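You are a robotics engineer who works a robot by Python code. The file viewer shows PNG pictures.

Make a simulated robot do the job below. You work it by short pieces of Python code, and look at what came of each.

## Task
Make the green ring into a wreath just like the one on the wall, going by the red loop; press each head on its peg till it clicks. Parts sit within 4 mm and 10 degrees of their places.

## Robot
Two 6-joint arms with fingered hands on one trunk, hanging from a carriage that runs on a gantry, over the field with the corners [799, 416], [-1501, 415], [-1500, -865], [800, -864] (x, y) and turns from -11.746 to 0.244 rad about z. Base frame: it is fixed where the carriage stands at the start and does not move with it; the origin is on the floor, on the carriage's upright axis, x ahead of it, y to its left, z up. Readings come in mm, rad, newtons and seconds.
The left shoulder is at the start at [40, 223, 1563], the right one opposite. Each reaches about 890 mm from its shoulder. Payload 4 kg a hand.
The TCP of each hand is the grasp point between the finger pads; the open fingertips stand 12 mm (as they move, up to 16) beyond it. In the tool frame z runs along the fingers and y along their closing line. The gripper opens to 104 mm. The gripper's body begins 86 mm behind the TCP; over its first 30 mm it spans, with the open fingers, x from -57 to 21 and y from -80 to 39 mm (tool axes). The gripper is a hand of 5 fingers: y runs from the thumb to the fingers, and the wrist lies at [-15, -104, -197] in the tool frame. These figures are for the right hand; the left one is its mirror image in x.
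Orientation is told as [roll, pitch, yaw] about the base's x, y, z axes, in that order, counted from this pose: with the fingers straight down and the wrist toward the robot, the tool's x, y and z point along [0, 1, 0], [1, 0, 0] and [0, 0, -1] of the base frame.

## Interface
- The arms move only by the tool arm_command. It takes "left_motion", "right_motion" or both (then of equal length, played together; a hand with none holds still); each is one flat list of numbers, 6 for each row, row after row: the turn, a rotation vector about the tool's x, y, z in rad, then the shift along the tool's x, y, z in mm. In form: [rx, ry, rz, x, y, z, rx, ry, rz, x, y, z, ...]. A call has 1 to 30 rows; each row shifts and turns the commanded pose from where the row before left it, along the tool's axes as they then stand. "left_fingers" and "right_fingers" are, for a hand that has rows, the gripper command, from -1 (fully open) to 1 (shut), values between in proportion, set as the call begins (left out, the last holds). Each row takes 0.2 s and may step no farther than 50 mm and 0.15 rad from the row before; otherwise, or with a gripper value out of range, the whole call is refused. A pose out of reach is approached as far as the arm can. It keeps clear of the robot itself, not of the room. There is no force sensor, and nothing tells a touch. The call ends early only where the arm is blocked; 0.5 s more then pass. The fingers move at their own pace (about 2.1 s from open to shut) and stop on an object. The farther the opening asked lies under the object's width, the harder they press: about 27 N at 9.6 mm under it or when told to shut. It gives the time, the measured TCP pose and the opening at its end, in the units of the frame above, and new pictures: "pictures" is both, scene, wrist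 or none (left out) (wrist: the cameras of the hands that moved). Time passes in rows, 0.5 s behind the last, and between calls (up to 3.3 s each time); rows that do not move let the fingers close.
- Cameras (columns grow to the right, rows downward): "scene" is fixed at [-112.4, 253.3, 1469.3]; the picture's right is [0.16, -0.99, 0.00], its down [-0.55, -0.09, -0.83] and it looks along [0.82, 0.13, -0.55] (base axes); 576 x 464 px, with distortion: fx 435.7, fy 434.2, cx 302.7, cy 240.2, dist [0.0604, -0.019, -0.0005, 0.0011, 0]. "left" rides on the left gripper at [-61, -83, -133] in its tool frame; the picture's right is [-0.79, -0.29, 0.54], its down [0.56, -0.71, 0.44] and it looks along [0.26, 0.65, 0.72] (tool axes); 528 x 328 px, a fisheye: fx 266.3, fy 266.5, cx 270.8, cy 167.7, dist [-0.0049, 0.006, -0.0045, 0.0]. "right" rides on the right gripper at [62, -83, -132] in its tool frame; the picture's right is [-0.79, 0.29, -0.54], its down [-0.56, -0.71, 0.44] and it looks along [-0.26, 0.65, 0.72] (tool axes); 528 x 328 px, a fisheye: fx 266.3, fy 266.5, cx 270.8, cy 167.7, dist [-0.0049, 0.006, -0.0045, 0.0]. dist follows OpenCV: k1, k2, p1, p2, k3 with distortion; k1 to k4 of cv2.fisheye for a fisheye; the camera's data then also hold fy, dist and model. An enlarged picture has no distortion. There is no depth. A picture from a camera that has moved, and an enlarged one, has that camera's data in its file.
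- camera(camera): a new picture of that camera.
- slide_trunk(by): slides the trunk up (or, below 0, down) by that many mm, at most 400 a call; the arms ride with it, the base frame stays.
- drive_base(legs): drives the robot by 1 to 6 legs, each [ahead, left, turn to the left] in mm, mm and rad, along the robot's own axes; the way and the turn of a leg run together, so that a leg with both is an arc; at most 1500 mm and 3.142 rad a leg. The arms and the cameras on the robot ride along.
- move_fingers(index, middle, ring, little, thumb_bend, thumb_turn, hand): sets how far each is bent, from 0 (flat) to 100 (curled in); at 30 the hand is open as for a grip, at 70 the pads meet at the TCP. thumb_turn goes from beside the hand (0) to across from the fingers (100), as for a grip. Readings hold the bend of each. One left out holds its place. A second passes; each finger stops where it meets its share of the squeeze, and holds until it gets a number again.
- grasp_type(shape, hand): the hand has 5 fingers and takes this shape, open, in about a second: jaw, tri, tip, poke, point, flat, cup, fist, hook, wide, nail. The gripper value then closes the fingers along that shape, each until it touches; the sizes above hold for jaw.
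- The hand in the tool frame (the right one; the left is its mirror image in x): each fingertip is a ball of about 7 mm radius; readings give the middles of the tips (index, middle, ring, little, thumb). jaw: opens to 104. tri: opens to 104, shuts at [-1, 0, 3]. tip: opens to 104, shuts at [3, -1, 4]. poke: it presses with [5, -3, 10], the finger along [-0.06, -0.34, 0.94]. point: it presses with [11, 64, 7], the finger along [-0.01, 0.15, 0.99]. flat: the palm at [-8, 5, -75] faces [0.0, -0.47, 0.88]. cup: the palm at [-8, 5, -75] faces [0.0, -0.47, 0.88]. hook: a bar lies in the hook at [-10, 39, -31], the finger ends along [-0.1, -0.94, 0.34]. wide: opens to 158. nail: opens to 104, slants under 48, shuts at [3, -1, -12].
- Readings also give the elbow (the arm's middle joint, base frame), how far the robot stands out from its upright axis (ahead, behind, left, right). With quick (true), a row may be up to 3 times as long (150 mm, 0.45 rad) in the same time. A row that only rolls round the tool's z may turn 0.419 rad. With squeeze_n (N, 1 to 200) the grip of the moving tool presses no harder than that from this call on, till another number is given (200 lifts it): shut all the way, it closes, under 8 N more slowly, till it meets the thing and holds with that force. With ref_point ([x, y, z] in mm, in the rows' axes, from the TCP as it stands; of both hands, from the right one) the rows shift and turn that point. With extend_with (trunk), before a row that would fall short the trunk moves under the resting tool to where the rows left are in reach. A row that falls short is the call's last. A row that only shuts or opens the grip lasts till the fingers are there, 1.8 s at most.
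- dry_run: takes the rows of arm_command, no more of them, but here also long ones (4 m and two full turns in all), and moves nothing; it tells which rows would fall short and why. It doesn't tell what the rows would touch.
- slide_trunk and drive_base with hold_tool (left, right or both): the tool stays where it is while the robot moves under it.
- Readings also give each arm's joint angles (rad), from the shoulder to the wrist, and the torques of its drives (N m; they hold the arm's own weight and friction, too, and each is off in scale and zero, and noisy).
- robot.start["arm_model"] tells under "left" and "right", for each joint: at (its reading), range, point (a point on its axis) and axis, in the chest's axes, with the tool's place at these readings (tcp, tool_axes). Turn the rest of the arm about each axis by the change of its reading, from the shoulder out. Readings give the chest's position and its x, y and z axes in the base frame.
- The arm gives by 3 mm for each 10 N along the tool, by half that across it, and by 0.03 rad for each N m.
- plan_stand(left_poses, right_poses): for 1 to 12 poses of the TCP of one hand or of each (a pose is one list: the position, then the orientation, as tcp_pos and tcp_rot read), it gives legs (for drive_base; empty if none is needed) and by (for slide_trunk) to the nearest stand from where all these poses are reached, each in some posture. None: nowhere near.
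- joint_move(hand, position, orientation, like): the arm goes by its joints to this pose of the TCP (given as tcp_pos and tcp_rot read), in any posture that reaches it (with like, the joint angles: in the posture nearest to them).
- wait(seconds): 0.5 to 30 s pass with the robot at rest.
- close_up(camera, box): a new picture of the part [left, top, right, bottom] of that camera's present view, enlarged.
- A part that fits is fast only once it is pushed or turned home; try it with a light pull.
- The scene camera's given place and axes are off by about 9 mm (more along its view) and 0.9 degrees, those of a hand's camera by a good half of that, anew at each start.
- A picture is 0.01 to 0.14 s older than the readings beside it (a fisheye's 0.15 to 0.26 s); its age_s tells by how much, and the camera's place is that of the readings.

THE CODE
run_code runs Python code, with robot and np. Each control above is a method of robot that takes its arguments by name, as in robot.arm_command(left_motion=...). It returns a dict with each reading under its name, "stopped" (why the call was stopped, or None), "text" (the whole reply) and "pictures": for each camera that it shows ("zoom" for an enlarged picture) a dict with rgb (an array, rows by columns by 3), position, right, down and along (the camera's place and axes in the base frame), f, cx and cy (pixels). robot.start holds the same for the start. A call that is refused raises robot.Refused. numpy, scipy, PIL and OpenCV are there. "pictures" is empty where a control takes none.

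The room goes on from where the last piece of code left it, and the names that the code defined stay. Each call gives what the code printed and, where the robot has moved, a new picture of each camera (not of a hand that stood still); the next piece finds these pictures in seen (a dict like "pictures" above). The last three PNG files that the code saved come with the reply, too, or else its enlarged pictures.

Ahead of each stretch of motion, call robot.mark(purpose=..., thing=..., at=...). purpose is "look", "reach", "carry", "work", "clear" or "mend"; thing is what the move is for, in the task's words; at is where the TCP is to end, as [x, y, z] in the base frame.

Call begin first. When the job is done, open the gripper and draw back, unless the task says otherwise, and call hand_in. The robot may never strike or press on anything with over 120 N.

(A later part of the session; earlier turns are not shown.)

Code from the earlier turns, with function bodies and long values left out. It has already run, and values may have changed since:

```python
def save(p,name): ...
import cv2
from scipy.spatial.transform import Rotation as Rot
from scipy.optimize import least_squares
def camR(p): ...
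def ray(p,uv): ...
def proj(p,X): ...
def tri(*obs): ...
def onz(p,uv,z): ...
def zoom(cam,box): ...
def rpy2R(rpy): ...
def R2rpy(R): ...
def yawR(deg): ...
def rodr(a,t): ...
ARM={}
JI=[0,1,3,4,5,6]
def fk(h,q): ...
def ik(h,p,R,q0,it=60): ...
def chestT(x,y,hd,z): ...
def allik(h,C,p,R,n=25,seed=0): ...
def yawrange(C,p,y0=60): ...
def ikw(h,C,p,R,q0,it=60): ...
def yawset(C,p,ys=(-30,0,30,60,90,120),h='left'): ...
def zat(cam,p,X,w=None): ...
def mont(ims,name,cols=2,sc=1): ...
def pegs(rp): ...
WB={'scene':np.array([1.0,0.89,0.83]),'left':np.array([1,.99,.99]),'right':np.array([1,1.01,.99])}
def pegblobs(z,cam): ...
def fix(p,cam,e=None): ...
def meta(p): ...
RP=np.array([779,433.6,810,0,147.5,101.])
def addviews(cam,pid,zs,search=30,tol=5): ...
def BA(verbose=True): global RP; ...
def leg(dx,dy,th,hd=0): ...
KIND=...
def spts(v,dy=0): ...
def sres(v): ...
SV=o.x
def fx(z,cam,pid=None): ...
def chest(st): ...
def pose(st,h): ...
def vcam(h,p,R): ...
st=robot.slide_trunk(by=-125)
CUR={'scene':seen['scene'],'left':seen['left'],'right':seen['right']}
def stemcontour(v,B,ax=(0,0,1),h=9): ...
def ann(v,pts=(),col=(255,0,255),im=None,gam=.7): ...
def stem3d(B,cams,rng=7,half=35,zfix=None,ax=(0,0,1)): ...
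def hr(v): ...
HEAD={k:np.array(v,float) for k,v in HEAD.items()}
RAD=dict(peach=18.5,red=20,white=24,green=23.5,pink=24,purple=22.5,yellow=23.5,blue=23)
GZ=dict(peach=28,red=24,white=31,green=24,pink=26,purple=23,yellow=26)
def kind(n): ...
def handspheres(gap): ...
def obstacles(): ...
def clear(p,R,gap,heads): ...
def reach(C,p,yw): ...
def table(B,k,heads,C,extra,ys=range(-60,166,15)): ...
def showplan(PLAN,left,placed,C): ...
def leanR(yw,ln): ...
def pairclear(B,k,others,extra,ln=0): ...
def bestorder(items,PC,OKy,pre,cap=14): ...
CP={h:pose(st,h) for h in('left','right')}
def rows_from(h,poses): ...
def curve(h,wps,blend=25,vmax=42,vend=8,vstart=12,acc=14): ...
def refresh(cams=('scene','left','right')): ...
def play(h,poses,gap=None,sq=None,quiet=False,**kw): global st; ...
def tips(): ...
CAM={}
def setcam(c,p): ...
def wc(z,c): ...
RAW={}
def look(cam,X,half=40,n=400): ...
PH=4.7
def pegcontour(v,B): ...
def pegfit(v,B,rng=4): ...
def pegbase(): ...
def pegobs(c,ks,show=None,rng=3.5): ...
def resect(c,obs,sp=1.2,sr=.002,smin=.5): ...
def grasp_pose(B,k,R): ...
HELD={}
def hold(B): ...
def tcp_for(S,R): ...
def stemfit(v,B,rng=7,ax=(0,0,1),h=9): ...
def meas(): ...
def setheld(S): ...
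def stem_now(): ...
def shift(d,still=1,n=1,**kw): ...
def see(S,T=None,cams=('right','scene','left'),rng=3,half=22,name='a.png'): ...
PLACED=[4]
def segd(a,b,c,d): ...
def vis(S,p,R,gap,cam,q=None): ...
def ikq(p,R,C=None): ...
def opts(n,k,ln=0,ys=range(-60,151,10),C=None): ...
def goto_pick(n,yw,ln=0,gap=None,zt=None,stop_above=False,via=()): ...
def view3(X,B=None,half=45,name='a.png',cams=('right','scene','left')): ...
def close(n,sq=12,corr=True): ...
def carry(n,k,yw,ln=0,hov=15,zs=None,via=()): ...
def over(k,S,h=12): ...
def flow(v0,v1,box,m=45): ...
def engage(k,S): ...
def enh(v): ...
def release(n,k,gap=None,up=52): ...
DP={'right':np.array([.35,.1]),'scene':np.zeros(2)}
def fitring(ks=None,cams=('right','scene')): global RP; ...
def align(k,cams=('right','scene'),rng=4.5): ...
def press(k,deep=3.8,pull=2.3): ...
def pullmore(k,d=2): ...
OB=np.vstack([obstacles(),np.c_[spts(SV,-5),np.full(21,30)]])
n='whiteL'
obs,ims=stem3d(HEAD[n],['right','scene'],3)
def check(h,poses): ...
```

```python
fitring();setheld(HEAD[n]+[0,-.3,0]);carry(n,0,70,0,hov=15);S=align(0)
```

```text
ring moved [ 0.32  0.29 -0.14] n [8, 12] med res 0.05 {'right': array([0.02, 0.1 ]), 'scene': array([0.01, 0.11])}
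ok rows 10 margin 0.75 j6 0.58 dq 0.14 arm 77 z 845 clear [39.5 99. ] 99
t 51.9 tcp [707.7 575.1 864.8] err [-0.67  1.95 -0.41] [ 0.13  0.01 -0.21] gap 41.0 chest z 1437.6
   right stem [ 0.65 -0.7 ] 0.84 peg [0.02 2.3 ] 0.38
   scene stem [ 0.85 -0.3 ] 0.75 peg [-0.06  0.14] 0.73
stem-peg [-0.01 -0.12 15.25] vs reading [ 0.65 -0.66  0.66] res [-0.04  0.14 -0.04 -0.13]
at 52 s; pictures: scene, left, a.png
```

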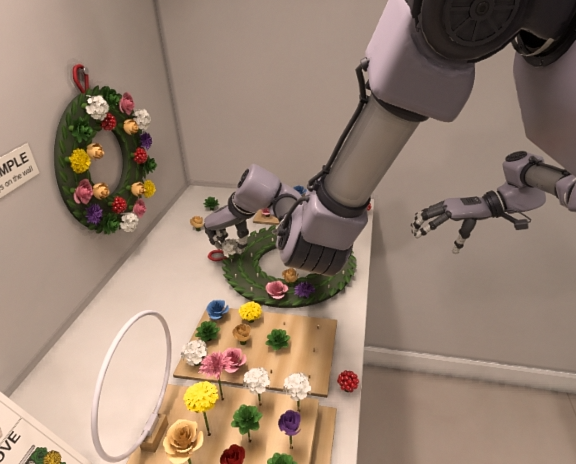

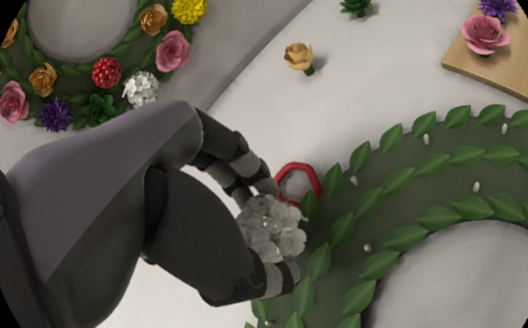

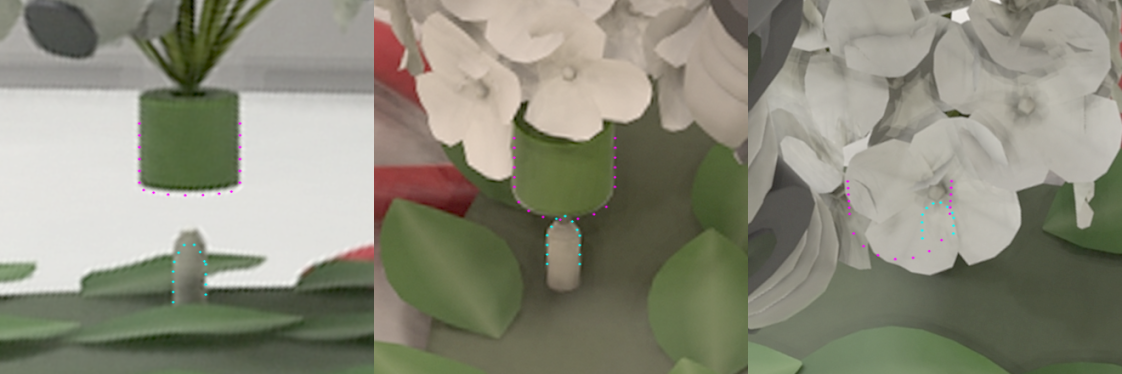

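```python
def engage(k,S):
    T=pegbase()[k];setheld(S);p,R=CP['left'];d=T-S;h=-d[2];e0=meas()[0]-p;q0=np.array(st['left_joint torques'])
    robot.mark(purpose='work',thing=KIND[k]+' head onto its peg',at=[float(x) for x in p+d])
    zs=[13,11,9,7,4.5] if h>14 else [min(h-.5,11.7),9.7,7,4.5]
    if h>18:zs=[(h+13)/2]+zs
    play('left',[(p+[d[0],d[1],z-h],R) for z in zs]);e=meas()[0]-CP['left'][0]-e0;dq=(np.array(st['left_joint torques'])-q0)
    print('engage: give',e,'stem',stem_now()-T,'dtq',dq[[0,1,3]]);return e[2]<2.3 and dq[3]>-1.3
def seat(k,S):
    if engage(k,S):press(k)
    else:see(stem_now(),pegbase()[k])
seat(0,S+[0,0,.4])
```

```text
t 53.2 tcp [707.7 574.8 852.9] err [-0.68  1.53 -1.16] [ 0.09 -0.09 -0.04] gap 41.0 chest z 1437.6
engage: give [-0.01 -0.42 -0.75] stem [-0.01 -0.42  3.75] dtq [ 0.9  -0.47 -0.45]
t 54.1 tcp [708.8 576.3 848.6] err [0.42 3.03 1.59] [ 0.11 -0.04 -0.16] gap 41.4 chest z 1437.7
pressed: stem [ 1.09  1.08 -0.55] dtq [-2.13 -0.74 -1.02]
t 55.0 tcp [707.7 574.1 852.5] err [-0.68  0.83 -1.11] [ 0.    0.   -0.16] gap 40.9 chest z 1437.6
pulled: stem [-0.01 -1.12  3.35]
stem moved (array([-0.8, -2.3]), 0.91) ring moved (array([-0.9, -2.4]), 0.94) scene ring (array([ 1.4, -1.3]), 0.95)
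at 55 s; pictures: scene, left, b.png
```

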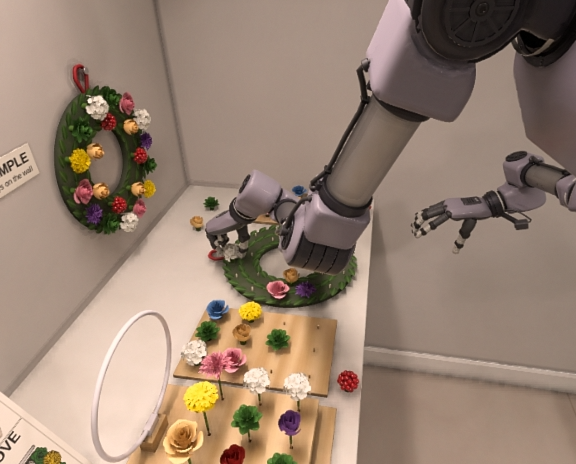

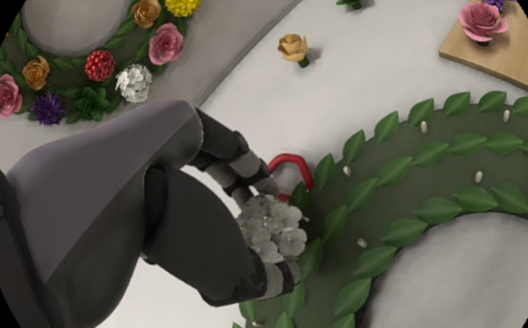

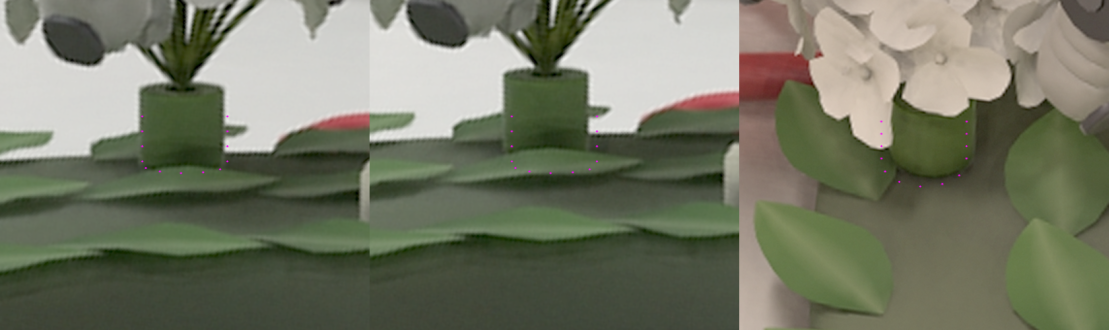

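```python
release(n,0,gap=55);ims=[]
for m in('greenN1','peachN1','yellowN','greenN2','pinkN2','whiteN'):
    print(m,HEAD[m]);obs,im=stem3d(HEAD[m],['right','scene'],4);print('  ',tri(*obs));ims+=im
mont(ims,'a.png',6,.7);n='greenN1';opts(n,1)
```

```text
greenN1 [460.2 544.2 806.3]
   right off [ 1.8  -0.15] score 0.6
   scene off [-3.4  -0.85] score 0.32
   (array([460.24, 548.08, 805.75]), [0.0, 0.0])
peachN1 [460.2 475.5 806.6]
   right off [0.55 0.7 ] score 0.73
   scene off [-0.6  -0.25] score 0.33
   (array([460.61, 476.24, 805.95]), [0.2, 0.2])
yellowN [523.  475.2 806.3]
   right off [1.  0.2] score 0.82
   scene off [-1.15 -0.35] score 0.36
   (array([523.49, 476.59, 805.87]), [0.0, 0.0])
greenN2 [460.5 403.9 806.3]
   right off [0.8 0.6] score 0.79
   scene off [-0.4  -0.35] score 0.31
   (array([461.21, 404.45, 805.74]), [0.1, 0.1])
pinkN2 [398.  475.2 806.3]
   right off [0.1 0.5] score 0.37
   scene off [-1.2  2.2] score 0.07
   (array([396.7 , 476.2 , 804.96]), [0.8, 0.8])
whiteN [398.  546.2 806.3]
   right off [ 0.4  -0.25] score 0.36
   scene off [-1.45  0.25] score 0.29
   (array([397.41, 547.59, 806.1 ]), [0.2, 0.2])
yaw    -60 -50 -40 -30 -20 -10   0  10  20  30  40  50  60  70  80  90 100 110 120 130 140 150 
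pick     3   6   1  -2  -6x -9x-10x -8x -6x -4   0   4  11   6   3   1   3   6   8   1  -4  -9 
tall   -10 -22 -11  -5  -6 -16 -18 -11   1  14  24  32  38  42  42  39  35  33  36  41  48  50 
place   10   9   8   7   1  -4  -8  -9  -8  -8  -9  -8  -4   1   7  14  20  27  33  30  24  17 
scene   24  22  18   1 -13 -27 -40 -46 -40 -29 -15   0  10  14  18  20  16  16  14  13  10   8
at 57 s; pictures: scene, left, a.png
```

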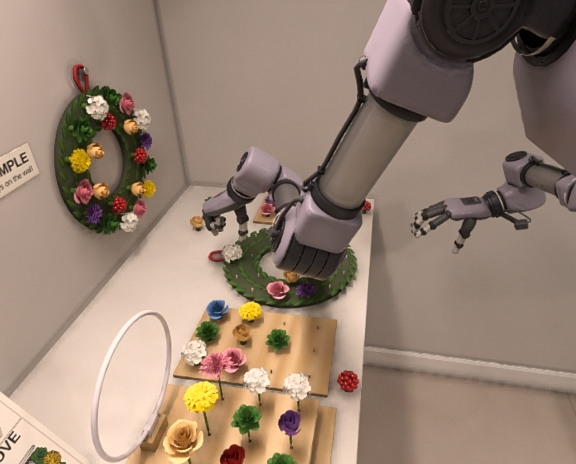

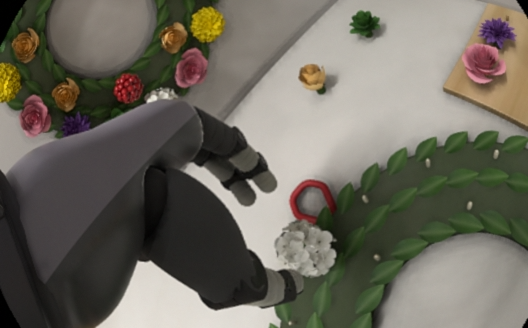

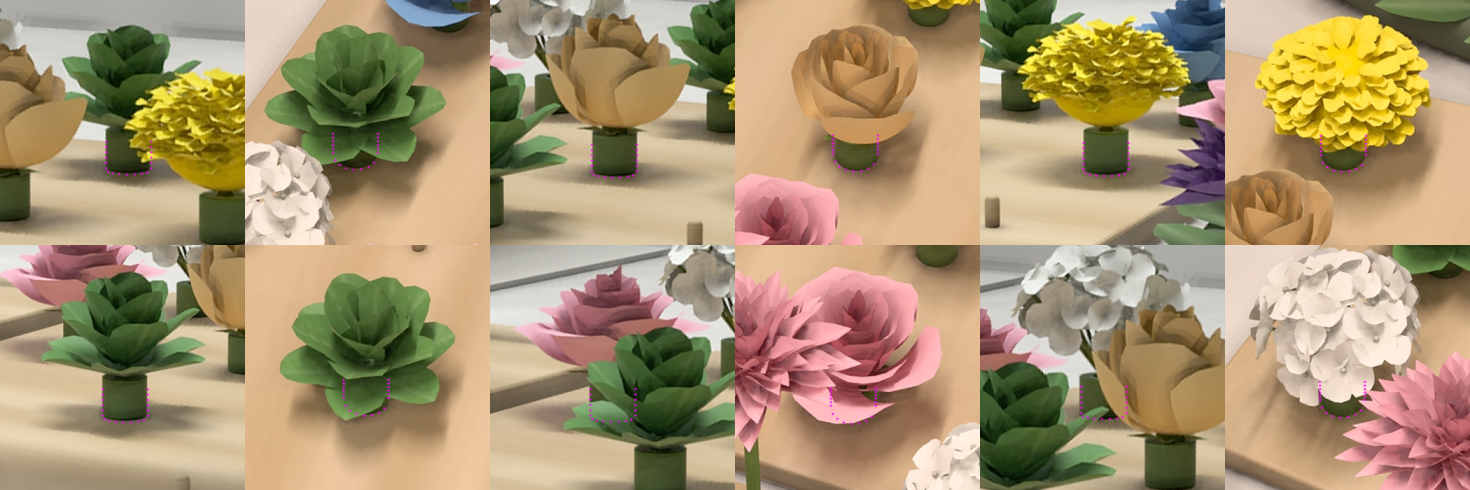

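```python
for m,p in dict(greenN1=(460.2,548),peachN1=(460.6,476.3),yellowN=(523.4,476.6),greenN2=(461.1,404.5),pinkN2=(397.8,475.8),whiteN=(397.4,547.6),blueN=(523,548.4)).items():HEAD[m]=np.array([*p,806.])
GZ['green']=26;opts(n,1,ys=range(45,121,5))
```

```text
yaw     45  50  55  60  65  70  75  80  85  90  95 100 105 110 115 120 
pick     3   6   9  12  12   9   8   6   5   5   5   6   7   9  10  10 
tall    26  30  34  36  38  41  41  41  41  39  37  35  33  32  33  34 
place   -9  -8  -6  -4  -1   1   4   7  10  14  17  20  24  27  30  33 
scene   -8  -1   6  11  13  15  17  19  20  21  19  18  17  17  17  15
at 57 s; pictures: none, as the robot has not moved
```

```python
OFF=np.array([-.4,1.2,-.3]);goto_pick(n,62,0,gap=58,zt=895);close(n);view3(HEAD[n]+[0,0,25],HEAD[n])
```

```text
ok rows 10 margin 0.35 j6 0.69 dq 0.16 arm 61 clear [38.87 12.17] own 5.0
t 59.2 tcp [461.  547.8 836.4] err [-0.23  0.88  0.1 ] [-0.18 -0.1   0.05] gap 57.8 chest z 1437.6
t 61.1 tcp [461.3 548.2 836.7] err [0.07 1.28 0.4 ] [-0.08 -0.15  0.05] gap 42.0 chest z 1437.6
[[-8.8, 26.6, 4.4], [9.5, 27.8, 3.5], [-0.2, -29.4, 2.7]]
at 61 s; pictures: scene, left, a.png
```

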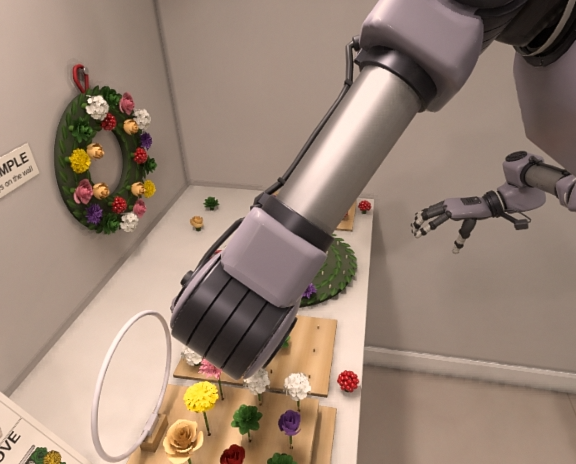

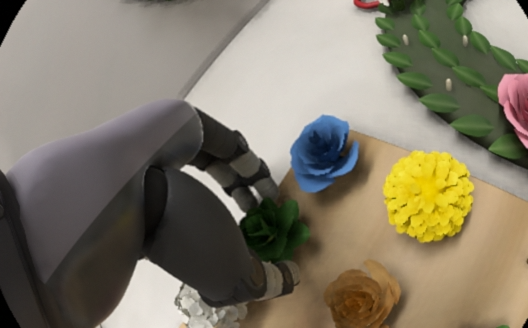

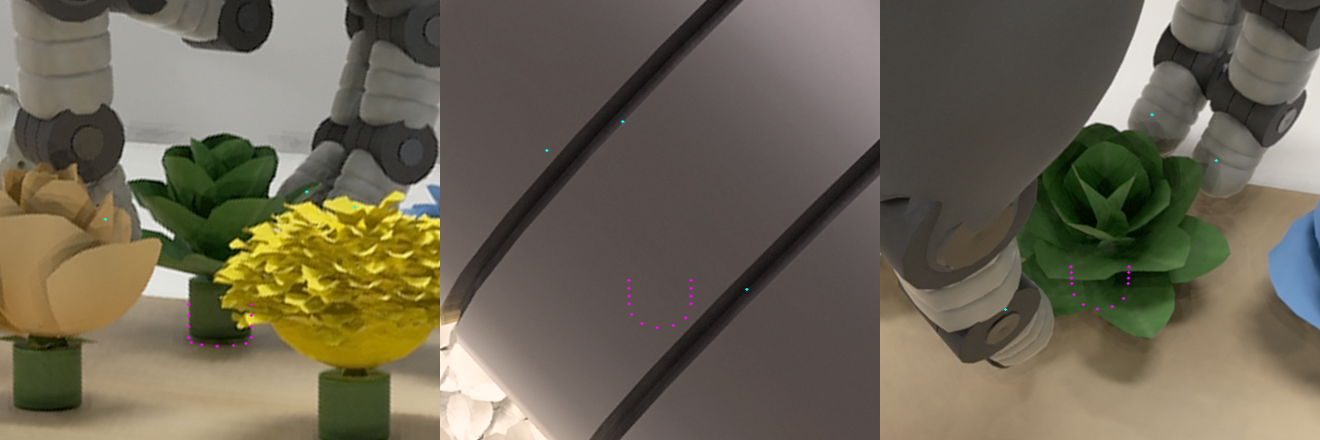

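```python
setheld(HEAD[n]);carry(n,1,97,0,hov=15);fitring();S=align(1)
```

```text
ok rows 9 margin 0.38 j6 0.72 dq 0.20 arm 71 z 855 clear [38.89 12.49] 6.7
t 63.5 tcp [651.3 548.  860.8] err [0.21 0.8  1.09] [ 0.04  0.12 -0.06] gap 41.6 chest z 1437.6
ring moved [-0.49 -1.73  0.41] n [8, 7] med res 0.07 {'right': array([ 0.02, -0.06]), 'scene': array([-0.02,  0.24])}
   right stem [-0.4  -1.05] 0.83 peg [0.1  2.14] 0.45
   scene stem [ 0.15 -0.45] 0.45 peg [-0.1   0.22] 0.8
stem-peg [ 1.18  1.4  17.07] vs reading [-0.32 -0.36  0.98] res [ 0.03  0.04 -0.02  0.06]
at 64 s; pictures: scene, left, a.png
```

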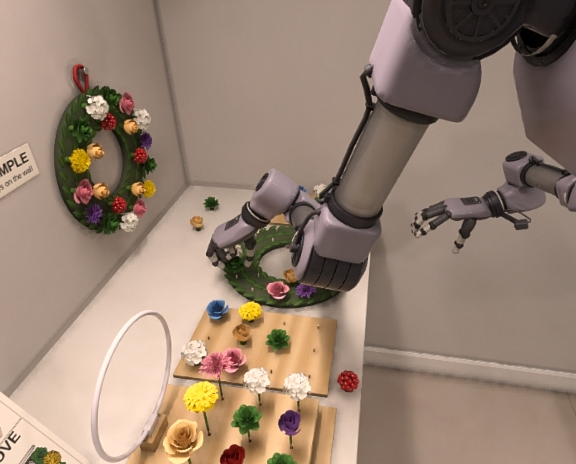

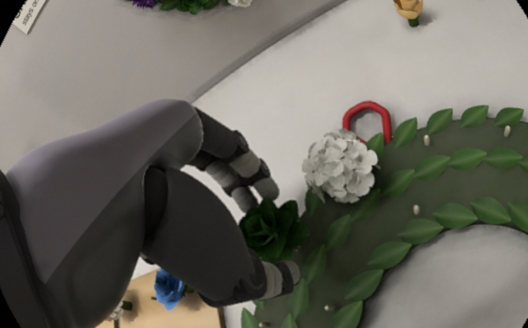

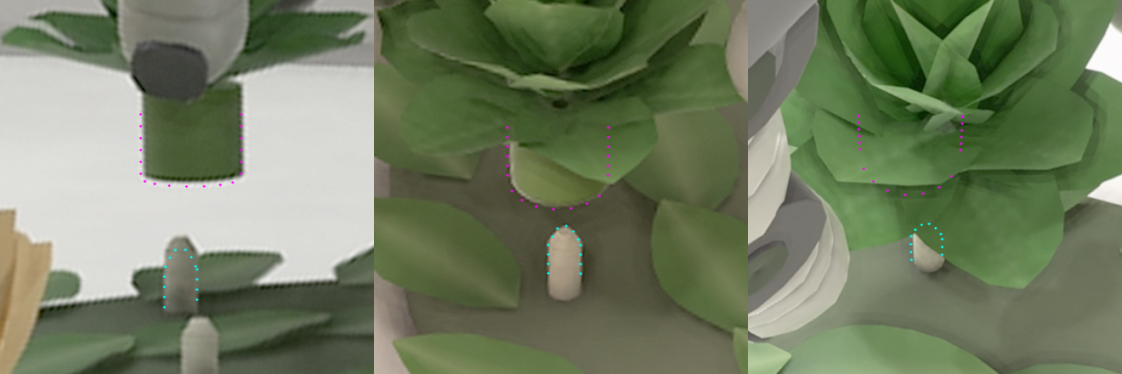

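```python
seat(1,S+[.15,-.25,.3])
```

```text
t 64.8 tcp [649.2 547.5 847. ] err [-0.57  1.45  0.16] [ 0.04  0.12 -0.06] gap 41.6 chest z 1437.6
engage: give [-0.77  0.65 -0.93] stem [-0.77  0.65  3.57] dtq [ 0.12 -0.12 -0.77]
t 65.8 tcp [649.7 547.1 842.8] err [-0.07  1.05  2.82] [ 0.06  0.01 -0.06] gap 42.2 chest z 1437.7
pressed: stem [-0.27  0.25 -0.63] dtq [-1.28 -0.56 -2.16]
t 66.9 tcp [648.6 547.4 845.9] err [-1.17  1.35 -0.68] [ 0.04  0.12 -0.06] gap 41.4 chest z 1437.6
pulled: stem [-1.37  0.55  2.47]
stem moved (array([-0.5, -2.5]), 0.92) ring moved (array([-0.4, -2.2]), 0.95) scene ring (array([-0.5, -1.7]), 0.93)
at 67 s; pictures: scene, left, b.png
```

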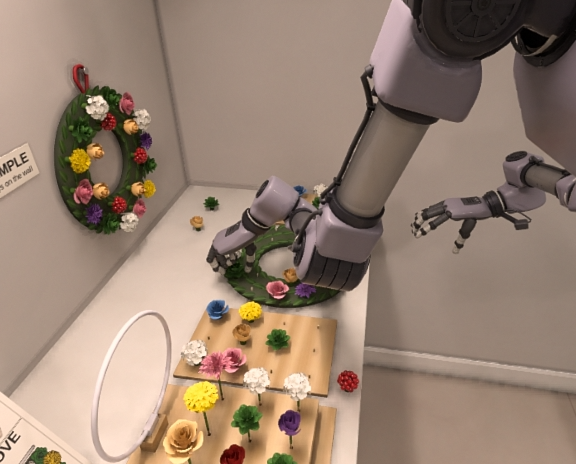

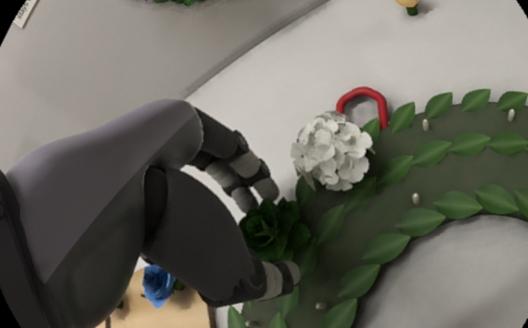

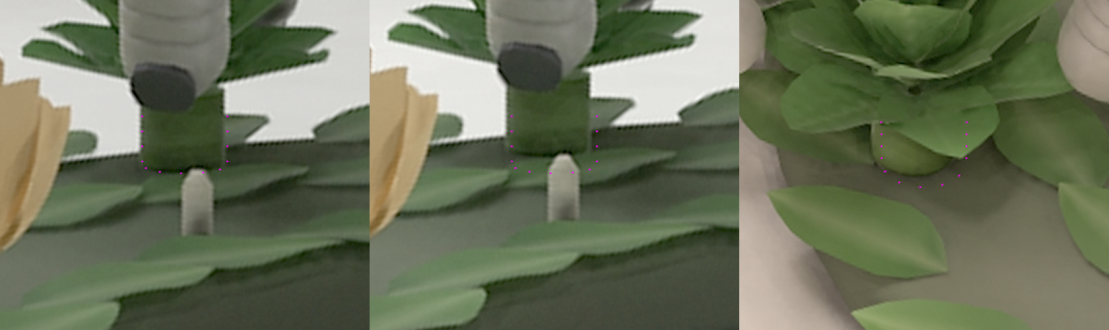

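```python
release(n,1,gap=54)
RAD.update(peach=17.5,white=23,green=22.5,pink=23,purple=22.5,yellow=23)
opts('peachN1',15);opts('yellowN',2)
PLACED.append(15);opts('yellowN',2);PLACED.pop();PLACED.append(2);opts('peachN1',15);PLACED.pop()
```

```text
yaw    -60 -50 -40 -30 -20 -10   0  10  20  30  40  50  60  70  80  90 100 110 120 130 140 150 
pick    10   8   4   1x  0x  0x  0x  0x  0   1   4   8  13  13  10  10  10  12  13   8   3   0x
tall    22  20   9   4   6  15  28  30  31  34  41  50  55  62  66  67  70  65  63  62  65  69 
place   -4  -1   2   7  12  17  22  21  17  11   6   1  -2  -6  -8  -8  -6  -6  -8  -8  -5  -1 
scene   17   1 -11 -23 -36 -51 -63 -53 -39 -23  -5   7  11  14  17  19  18  18  15  12   8   4 
yaw    -60 -50 -40 -30 -20 -10   0  10  20  30  40  50  60  70  80  90 100 110 120 130 140 150 
pick    11  16  14   8   3   0  -1   0   3   8  13   8   4   2   2   4   2   2   4   8   5   0x
tall    59  66  61  52  49  51  59  71  74  80  90  99  99  99  99  99  99  99  99  99  99  99 
place    3   8  15  21  20  15   9   3   0  -3  -3  -1  -3  -3  -2  -1   2   6  12  18  22  21x
scene   11   4   0  -6 -15 -29 -47 -66 -57 -40 -22  -4  11  15  19  17  14  15  12  11   9   6 
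yaw    -60 -50 -40 -30 -20 -10   0  10  20  30  40  50  60  70  80  90 100 110 120 130 140 150 
pick    11  16  14   8   3   0  -1   0   3   8  13   8   4   2   2   4   2   2   4   8   5   0x
tall    59  66  61  52  49  51  59  71  74  80  90  99  99  99  99  99  99  99  99  99  99  99 
place    3   2  -2  -7  -8  -8  -6  -8  -8  -6  -3  -1  -3  -3  -2  -1   2   6  12  12   6   0x
scene   11   4   0  -6 -15 -29 -47 -66 -57 -40 -22  -4  11  15  19  17  14  15  12  11   9   6 
yaw    -60 -50 -40 -30 -20 -10   0  10  20  30  40  50  60  70  80  90 100 110 120 130 140 150 
pick    10   8   4   1x  0x  0x  0x  0x  0   1   4   8  13  13  10  10  10  12  13   8   3   0x
tall    22  20   9   4   6  15  28  30  31  34  41  50  55  62  66  67  70  65  63  62  65  69 
place   -4  -1   2   0  -4  -6  -7  -6  -3   0   4   1  -2  -6  -8  -8  -6  -6  -8  -8  -5  -8 
scene   17   1 -11 -23 -36 -51 -63 -53 -39 -23  -5   7  11  14  17  19  18  18  15  12   8   4
at 69 s; pictures: scene, left
```

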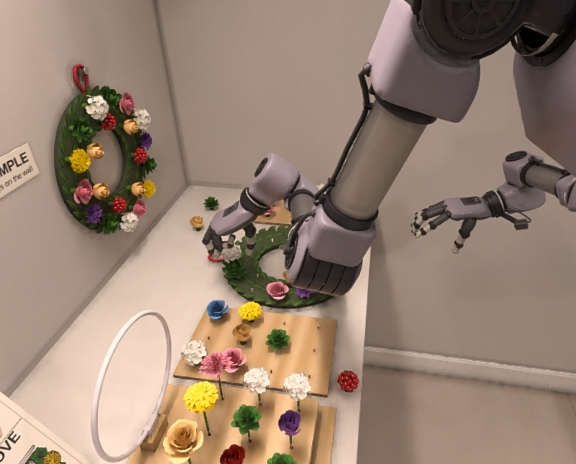

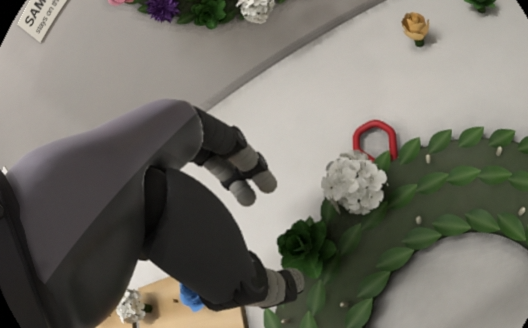

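```python
n='peachN1';GZ['peach']=29;goto_pick(n,65,0,gap=49,zt=893);close(n);view3(HEAD[n]+[0,0,25],HEAD[n])
```

```text
ok rows 9 margin 0.40 j6 0.83 dq 0.16 arm 86 clear [59.98 12.8 ] own 6.5
t 70.7 tcp [460.5 478.  838.4] err [-1.12  2.75 -0.9 ] [-0.18  0.15  0.32] gap 50.1 chest z 1437.6
t 71.8 tcp [459.8 476.  837.6] err [-2.33  1.83 -2.12] [-0.18  0.15  0.32] gap 32.6 chest z 1437.6
[[-7.6, 22.5, 3.8], [10.4, 22.9, 4.1], [-0.7, -26.8, 3.5]]
at 72 s; pictures: scene, left, a.png
```

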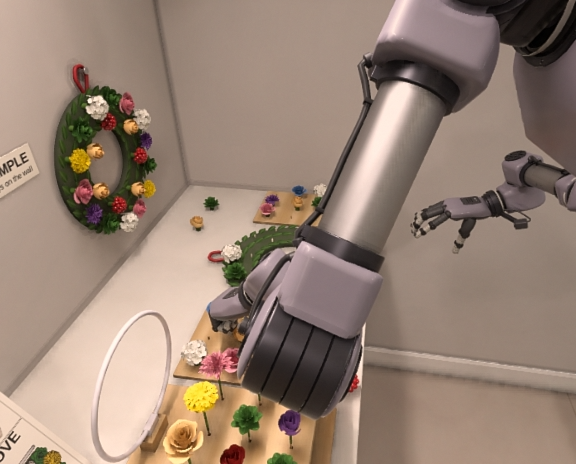

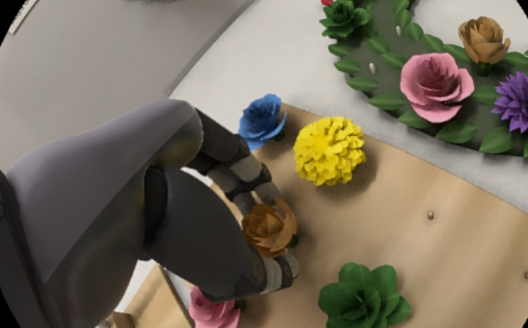

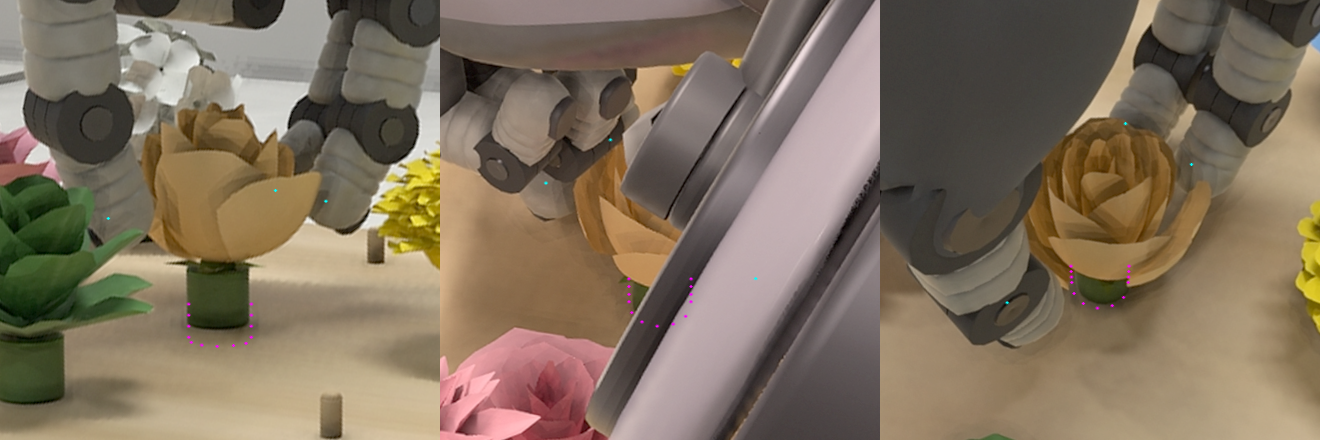

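```python
print(st['right_tcp_pos'],st['right_tcp_rot'],RAW['right']['position'],st['chest position'])
o=pegobs('right',[5,6,7,8,17,18,14,15],'b.png',rng=5)
for x in o:print(x[0],round(x[2],2),x[3])
obs,ims=stem3d(HEAD['greenN2'],['right'],5);obs,im=stem3d(HEAD['yellowN'],['right'],5);ims+=im;obs,im=stem3d(HEAD[n],['right'],5);mont(ims+im,'a.png',3)
```

```text
[810.1, 80.1, 865.1] [-0.001, -0.486, 1.748] [774.5 -63.3 943.5] [342.8, -34.3, 1437.6]
5 0.66 [-1.18 -2.14]
6 0.73 [-1.22 -1.98]
7 0.79 [-1.38 -1.98]
8 0.73 [-1.46 -2.22]
17 0.54 [-1.22 -2.22]
18 0.53 [-1.54 -0.82]
14 0.82 [-1.54 -3.62]
15 0.84 [-1.34 -3.46]
   right off [-0.15 -2.4 ] score 0.84
   right off [ 0.  -3.1] score 0.83
   right off [-0.35 -2.9 ] score 0.81
at 72 s; pictures: b.png, a.png
```

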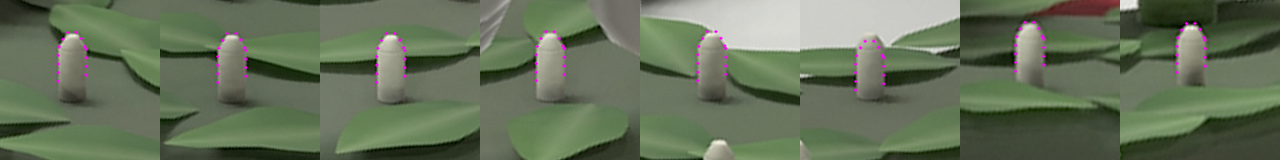

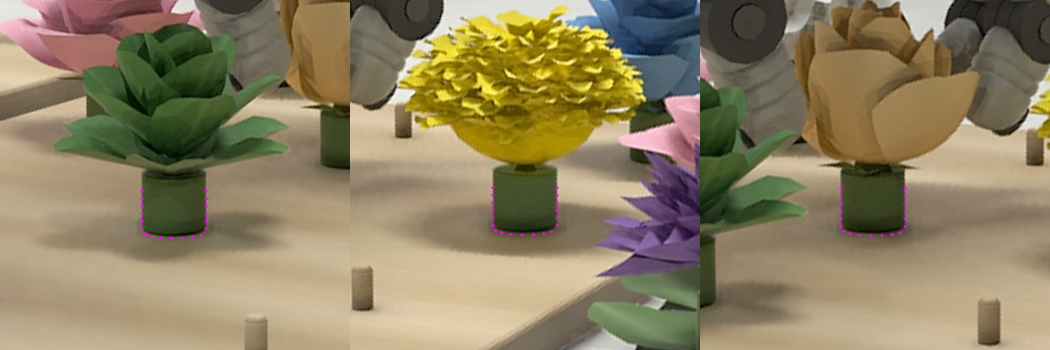

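```python
def resect(c,obs,sp=1.0,sr=.004,smin=.5):
    obs=[x for x in obs if x[2]>=smin];PB=pegbase();p0,R0_=CAM[c]
    if len(obs)<2:print(c,'too few pegs',len(obs));return False
    def res(e,fs=1):
        dR=Rot.from_rotvec(e[3:]*sr).as_matrix();p=p0+e[:3]*sp;r=[]
        for k,d,s,_ in obs:
            d=dR@d;s1=np.cross(d,[0,0,1]);s1/=np.linalg.norm(s1);w=PB[k]-p;r+=[w@s1/.12,w@np.cross(d,s1)/.2]
        r=np.array(r)/fs;return np.r_[fs*np.sign(r)*np.sqrt(4*np.log1p(r*r/4)),e]
    e=np.zeros(6)
    for fs in(10,3,1):e=least_squares(res,e,args=(fs,)).x
    dR=Rot.from_rotvec(e[3:]*sr).as_matrix();CAM[c]=(p0+e[:3]*sp,dR@R0_)
    print(c,'moved',e[:3]*sp,np.degrees(e[3:]*sr),'res',{k:round(float(np.linalg.norm(np.cross(dR@d,PB[k]-CAM[c][0]))),1) for k,d,s,_ in obs});return True
def sync(left=False):
    global RP
    ks=[k for k in range(21) if k not in PLACED];O=[x for x in pegobs('scene',ks,rng=3.5) if x[2]>.6]
    if len(O)>=3:
        def res(e):
            rp=RP.copy();rp[[0,1,3]]+=e;PB=pegs(rp)-[0,0,PH];r=[]
            for k,d,s,_ in O:
                s1=np.cross(d,[0,0,1]);s1/=np.linalg.norm(s1);w=PB[k]-CAM['scene'][0];r+=[w@s1,.6*(w@np.cross(d,s1))]
            return np.r_[r,e*[.04,.04,.15]]
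        e=least_squares(res,np.zeros(3),loss='cauchy',f_scale=1.);e=least_squares(res,e.x,loss='cauchy',f_scale=.2);RP=RP.copy();RP[[0,1,3]]+=e.x
        print('ring moved',e.x,'n',len(O),'med res',round(float(np.median(np.abs(e.fun[:-3]))),2))
    resect('right',pegobs('right',ks,rng=4.5));DP['right']=np.zeros(2);DP['scene']=np.zeros(2);DP['left']=np.zeros(2)
    setcam('left',fx(CUR['left'],'left'))
    if left:
        f=wc(CUR['left'],'left');u=proj(f,pegbase());kk=[k for k in ks if 255<u[k,0]<500 and 15<u[k,1]<313]
        resect('left',pegobs('left',kk,rng=4.5),sp=2,sr=.005)
def align(k,cams=('right','scene'),rng=4.5):
    T=pegbase()[k];S=stem_now();A=[];b=[];ims=[]
    for c in ('right','scene','left'):
        v=look(c,(S+T)/2+[0,0,8],24,440);uv,ct,s=stemfit(v,S,rng);uvp,cp,sp=pegfit(v,T,2.)
        ds=(uv-proj(v,S))*v['mm'];dp=(uvp-proj(v,T))*v['mm']
        if c in cams:print('  ',c,'stem',ds,round(s,2),'peg',dp,round(sp,2))
        ims.append(ann(v,cp[::3],(0,255,255),ann(v,ct[::2],gam=.6)))
        if c in cams and s>.2:
            if sp<.45 or abs(dp[0])>1.2:dp=np.zeros(2)
            if abs(dp[1])>.8:dp[1]=0
            w=1 if c=='right' else .8;wd=.7 if c=='left' else .5
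            A+=[v['right']*w,v['down']*w*wd];b+=[(ds[0]-dp[0])*w,(ds[1]-dp[1]-.35)*w*wd]
    A=np.vstack(A+[np.eye(3)*.2]);b=np.r_[b,0,0,0];d=np.linalg.lstsq(A,b,rcond=None)[0];mont(ims,'a.png',3,.85)
    print('stem-peg',S+d-T,'vs reading',d,'res',(A@d-b)[:-3]);return S+d
def over(k,S,h=12,cams=('right','scene')):
    setheld(S);d=pegbase()[k]+[0,0,h]-S;shift(d,still=2);sync('left' in cams);return align(k,cams,rng=2.5)
resect('right',o)
setheld(HEAD[n]);carry(n,15,22,0,hov=20);sync(True);S=align(15,('right','left'))
```

```text
right moved [1.1  0.17 0.7 ] [-0.4   0.01 -0.05] res {5: 0.1, 6: 0.0, 7: 0.0, 8: 0.1, 17: 0.1, 18: 1.5, 14: 0.1, 15: 0.2}
ok rows 10 margin 0.40 j6 0.77 dq 0.22 arm 96 z 850 clear [61.67 13.74] 6.2
t 74.3 tcp [660.7 496.1 864.4] err [-0.04  2.32 -1.21] [-0.08 -0.1   0.17] gap 31.3 chest z 1437.6
right moved [ 0.22 -0.04  0.31] [-0.05  0.02  0.02] res {5: 0.1, 6: 0.0, 7: 0.0, 8: 0.1, 14: 0.0, 15: 0.1, 17: 0.1, 18: 1.5}
left moved [ 2.02 -0.19  0.32] [-0.01  0.04 -0.09] res {2: 0.1, 7: 0.1, 8: 0.2, 9: 0.1, 10: 0.1, 11: 0.6, 12: 0.1, 15: 0.1, 17: 0.1, 18: 0.0, 19: 0.1, 20: 0.1}
   right stem [ 0.3  -1.85] 0.7 peg [ 0.06 -0.02] 0.8
   left stem [-0.4   4.55] 0.38 peg [0.14 0.06] 0.79
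stem-peg [-0.45 -0.82 19.28] vs reading [-0.41 -1.74  0.49] res [-0.98  1.01  0.83 -1.64]
at 74 s; pictures: scene, left, a.png
```

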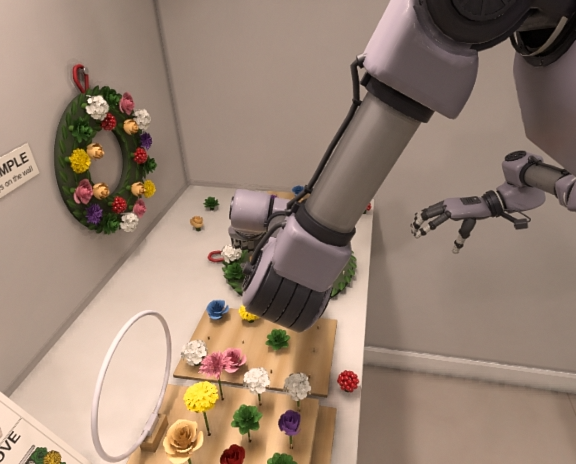

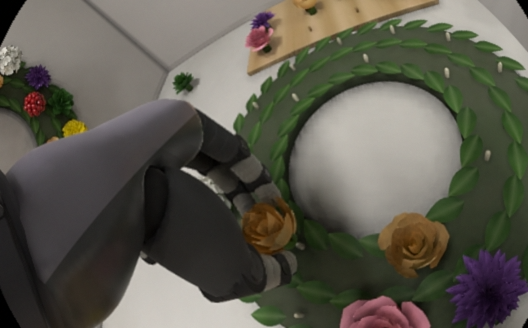

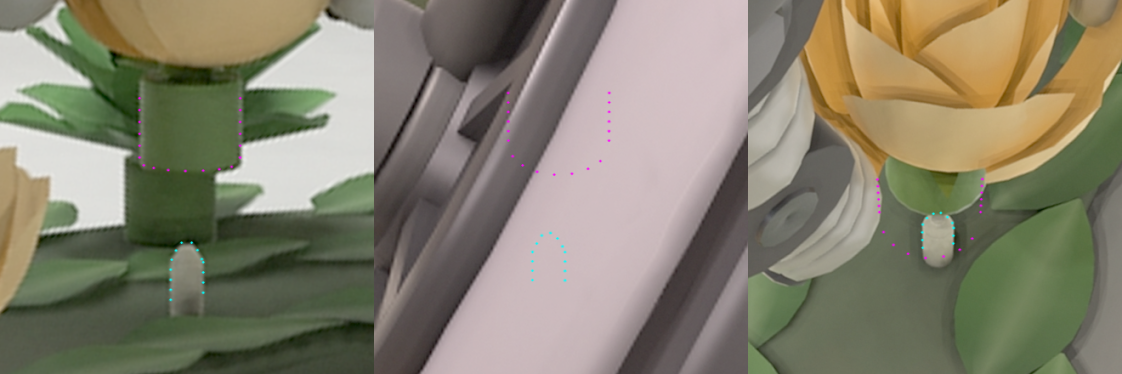

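```python
def stemfit(v,B,rng=7,ax=(0,0,1),h=9):
    im=cv2.GaussianBlur(v['rgb'].astype(np.float32)/WB[v['cam']].astype(np.float32),(0,0),.2/v['mm']);L=np.log(im+12)
    u,n=stemcontour(v,B,ax,h);k=.45/v['mm']
    gr=(np.clip((im[...,1]/(im[...,2]+1)-1.35)/.3,0,1)*(im[...,1]>im[...,0]*1.12)*(im[...,1]<125)).astype(np.float32)
    w=np.r_[np.ones(24)*(.5 if v['cam']=='left' else 1),np.ones(14)*1.5]
    def sc(g):
        p=u[None]+g[:,None]
        f=lambda I,q:cv2.remap(I,q[...,0].astype(np.float32),q[...,1].astype(np.float32),cv2.INTER_LINEAR)
        a,b,c=f(L,p+k*n),f(L,p),f(L,p-k*n);e=np.minimum(np.linalg.norm(a-c,axis=2)+.5*np.linalg.norm(b-(a+c)/2,axis=2),1.6)
        t=np.c_[n[:,1],-n[:,0]]*k;et=np.linalg.norm(f(L,p+t)-f(L,p-t),axis=2);e=np.sqrt(np.maximum(e-et,0))
        return (e*(.1+.9*f(gr,p-2.5*k*n)))@w/w.sum()
    s=np.arange(-rng,rng+.01,.2)/v['mm'];g=np.array(np.meshgrid(s,s)).reshape(2,-1).T;g0=g[sc(g).argmax()]
    s=np.arange(-.3,.31,.05)/v['mm'];g=g0+np.array(np.meshgrid(s,s)).reshape(2,-1).T;S=sc(g);g0=g[S.argmax()]
    return proj(v,B)+g0,u+g0,float(S.max())
S=align(15,('right','left'),3.5)
```

```text
right stem [ 0.45 -1.95] 0.86 peg [ 0.06 -0.02] 0.8
   left stem [ 0.2  -0.75] 0.54 peg [0.14 0.06] 0.79
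stem-peg [ 0.24  1.2  20.66] vs reading [0.28 0.29 1.87] res [-0.06  0.2   0.03 -0.08]
at 74 s; pictures: a.png
```

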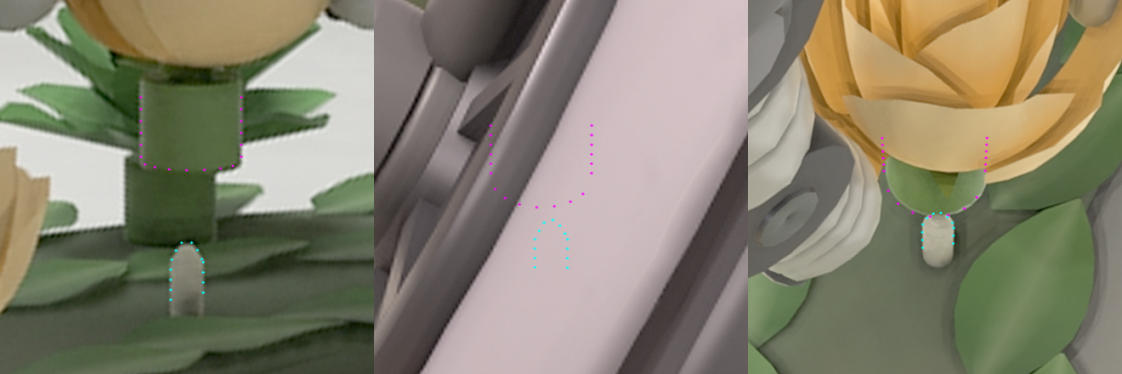

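```python
seat(15,S)
```

```text
t 75.8 tcp [660.7 494.5 848.9] err [ 0.19  1.92 -0.55] [-0.08 -0.1   0.17] gap 31.3 chest z 1437.6
engage: give [ 0.24 -0.4   0.66] stem [ 0.24 -0.4   5.16] dtq [-0.56 -0.28 -0.05]
t 76.7 tcp [659.9 495.2 843.8] err [-0.61  2.62  2.81] [ 0.13 -0.32  0.12] gap 32.2 chest z 1437.8
pressed: stem [-0.56  0.3   0.06] dtq [-1.87 -1.5  -3.63]
t 77.6 tcp [658.4 493.1 844.2] err [-2.11  0.52 -3.39] [-0.18 -0.01  0.29] gap 32.0 chest z 1437.5
pulled: stem [-2.06 -1.8   0.46]
stem moved (array([-1.4, -0.5]), 0.96) ring moved (array([-1. , -0.3]), 0.95) scene ring (array([0.2, 2.2]), 0.99)
at 78 s; pictures: scene, left, b.png
```

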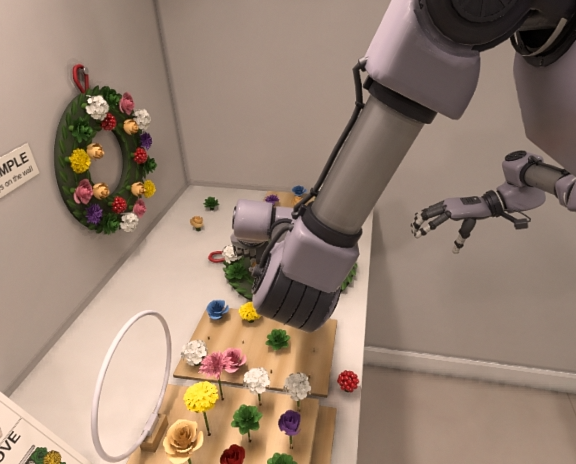

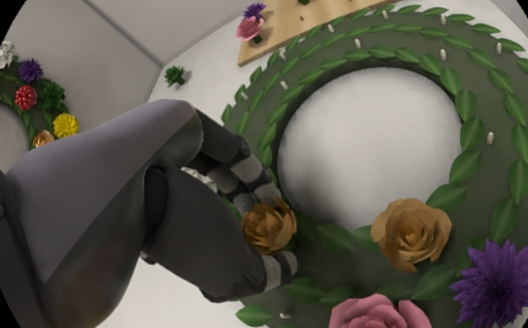

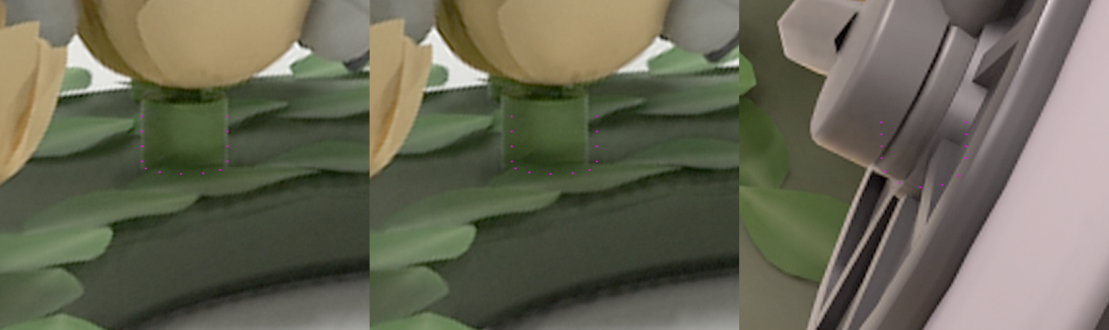

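```python
pullmore(15,2)
```

```text
t 78.3 tcp [660.3 493.4 847.8] err [-0.21  0.82 -1.79] [-0.08 -0.1   0.17] gap 32.0 chest z 1437.6
pulled: stem [-0.16 -1.5   4.06]
ring moved (array([ 1. , -2.3]), 0.92) scene ring (array([-2.4, -1.6]), 0.99)
at 78 s; pictures: scene, b.png
```

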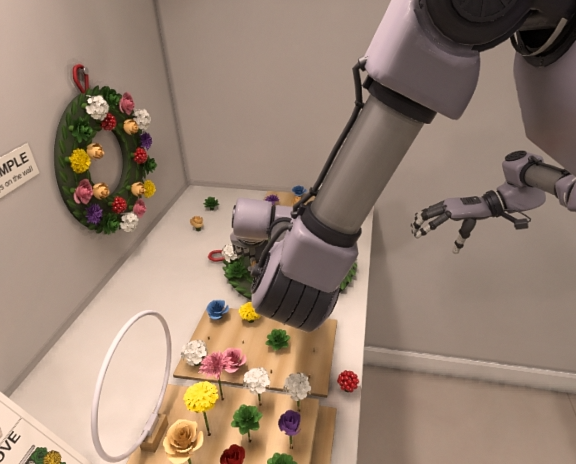

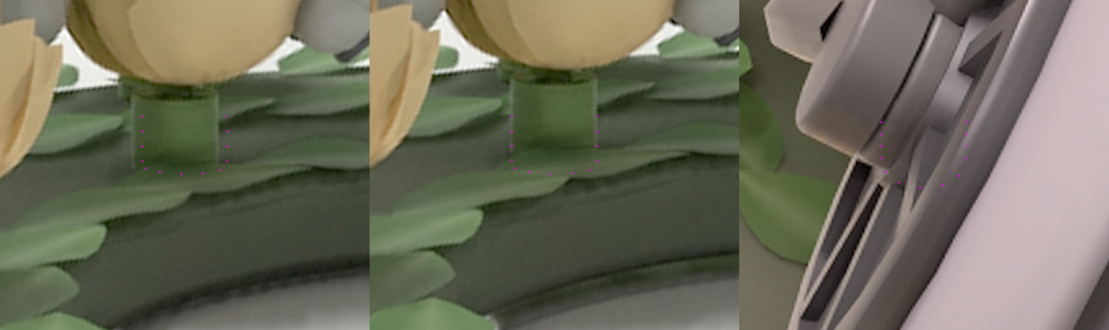

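```python
def press(k,deep=3.2,pull=4.):
    T=pegbase()[k];p,R=CP['left'];h=stem_now()[2]-T[2];q0=np.array(st['left_joint torques'])
    play('left',[(p+[0,0,z-h],R) for z in(2,-1,-deep,-deep)]);dq=np.array(st['left_joint torques'])-q0;print('pressed: stem',stem_now()-T,'dtq',dq[[0,1,3]])
    v0=look('right',T+[0,0,3],28,560);s0=look('scene',T+[0,0,3],28,560)
    play('left',[(p+[0,0,z-h],R) for z in(1,pull,pull,pull)]);print('pulled: stem',stem_now()-T)
    v1=look('right',T+[0,0,3],28,560);s1=look('scene',T+[0,0,3],28,560)
    print('stem moved',flow(v0,v1,(205,150,355,270)),'ring moved',flow(v0,v1,(50,350,510,510)),'scene ring',flow(s0,s1,(50,400,510,510)))
    mont([ann(v,stemcontour(v,T)[0][::3],gam=.6)[60:] for v in(v0,v1,s1)],'b.png',3,.66);HELD['down']=p+[0,0,-h-.3]
release(n,15,gap=45);n='yellowN';opts(n,2,ys=range(30,151,5))
```

```text
yaw     30  35  40  45  50  55  60  65  70  75  80  85  90  95 100 105 110 115 120 125 130 135 140 145 150 
pick    20  16  13  10   8   6   4   3   2   1   2   2   4   2   2   1   2   2   4   5   8  10  13  16x 19x
tall    80  85  90  96  99  99  99  99  99  99  99  99  99  99  99  99  99  99  99  99  99  99  99  99  99 
place   -6  -4  -3  -2  -1  -1  -3  -3  -3  -2  -2  -2  -1   0   2   4   6   9  12  15  12   9   6   3x  0x
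scene  -40 -31 -22 -13  -4   3  11  13  15  17  19  20  17  15  14  14  15  13  12  12  11   9   9   9   6
at 80 s; pictures: scene, left
```

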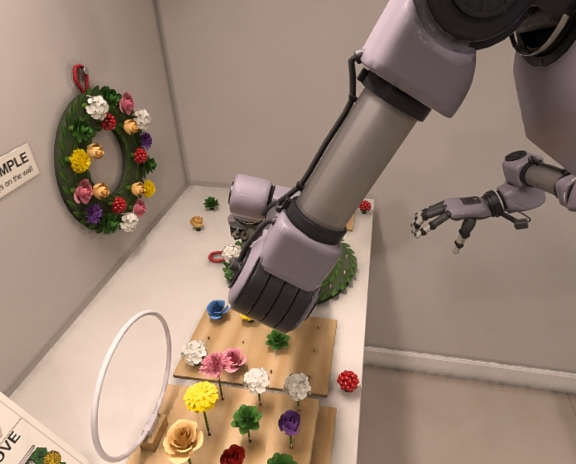

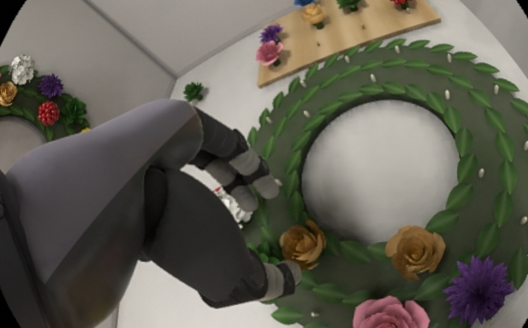

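```python
GZ['yellow']=28;goto_pick(n,35,0,gap=58);close(n);sync();view3(HEAD[n]+[0,0,25],HEAD[n])
```

```text
ok rows 7 margin 0.47 j6 0.58 dq 0.21 arm 84 clear [87.77 19.14] own 5.0
t 82.0 tcp [523.5 475.5 836.1] err [-0.91  0.28 -2.2 ] [-0.08  0.01 -0.11] gap 56.2 chest z 1437.6
t 83.1 tcp [524.5 476.6 839.5] err [-0.27  0.74 -0.13] [-0.17 -0.05 -0.11] gap 42.9 chest z 1437.6
[[-8.0, 27.4, 4.0], [9.9, 27.6, 3.9], [-0.3, -28.8, 3.1]]
right moved [-2.48  1.12 -0.07] [ 0.02  0.06 -0.32] res {5: 0.1, 6: 0.0, 7: 0.1, 8: 0.1, 14: 0.1, 17: 0.0, 18: 1.5}
at 83 s; pictures: scene, left, a.png
```

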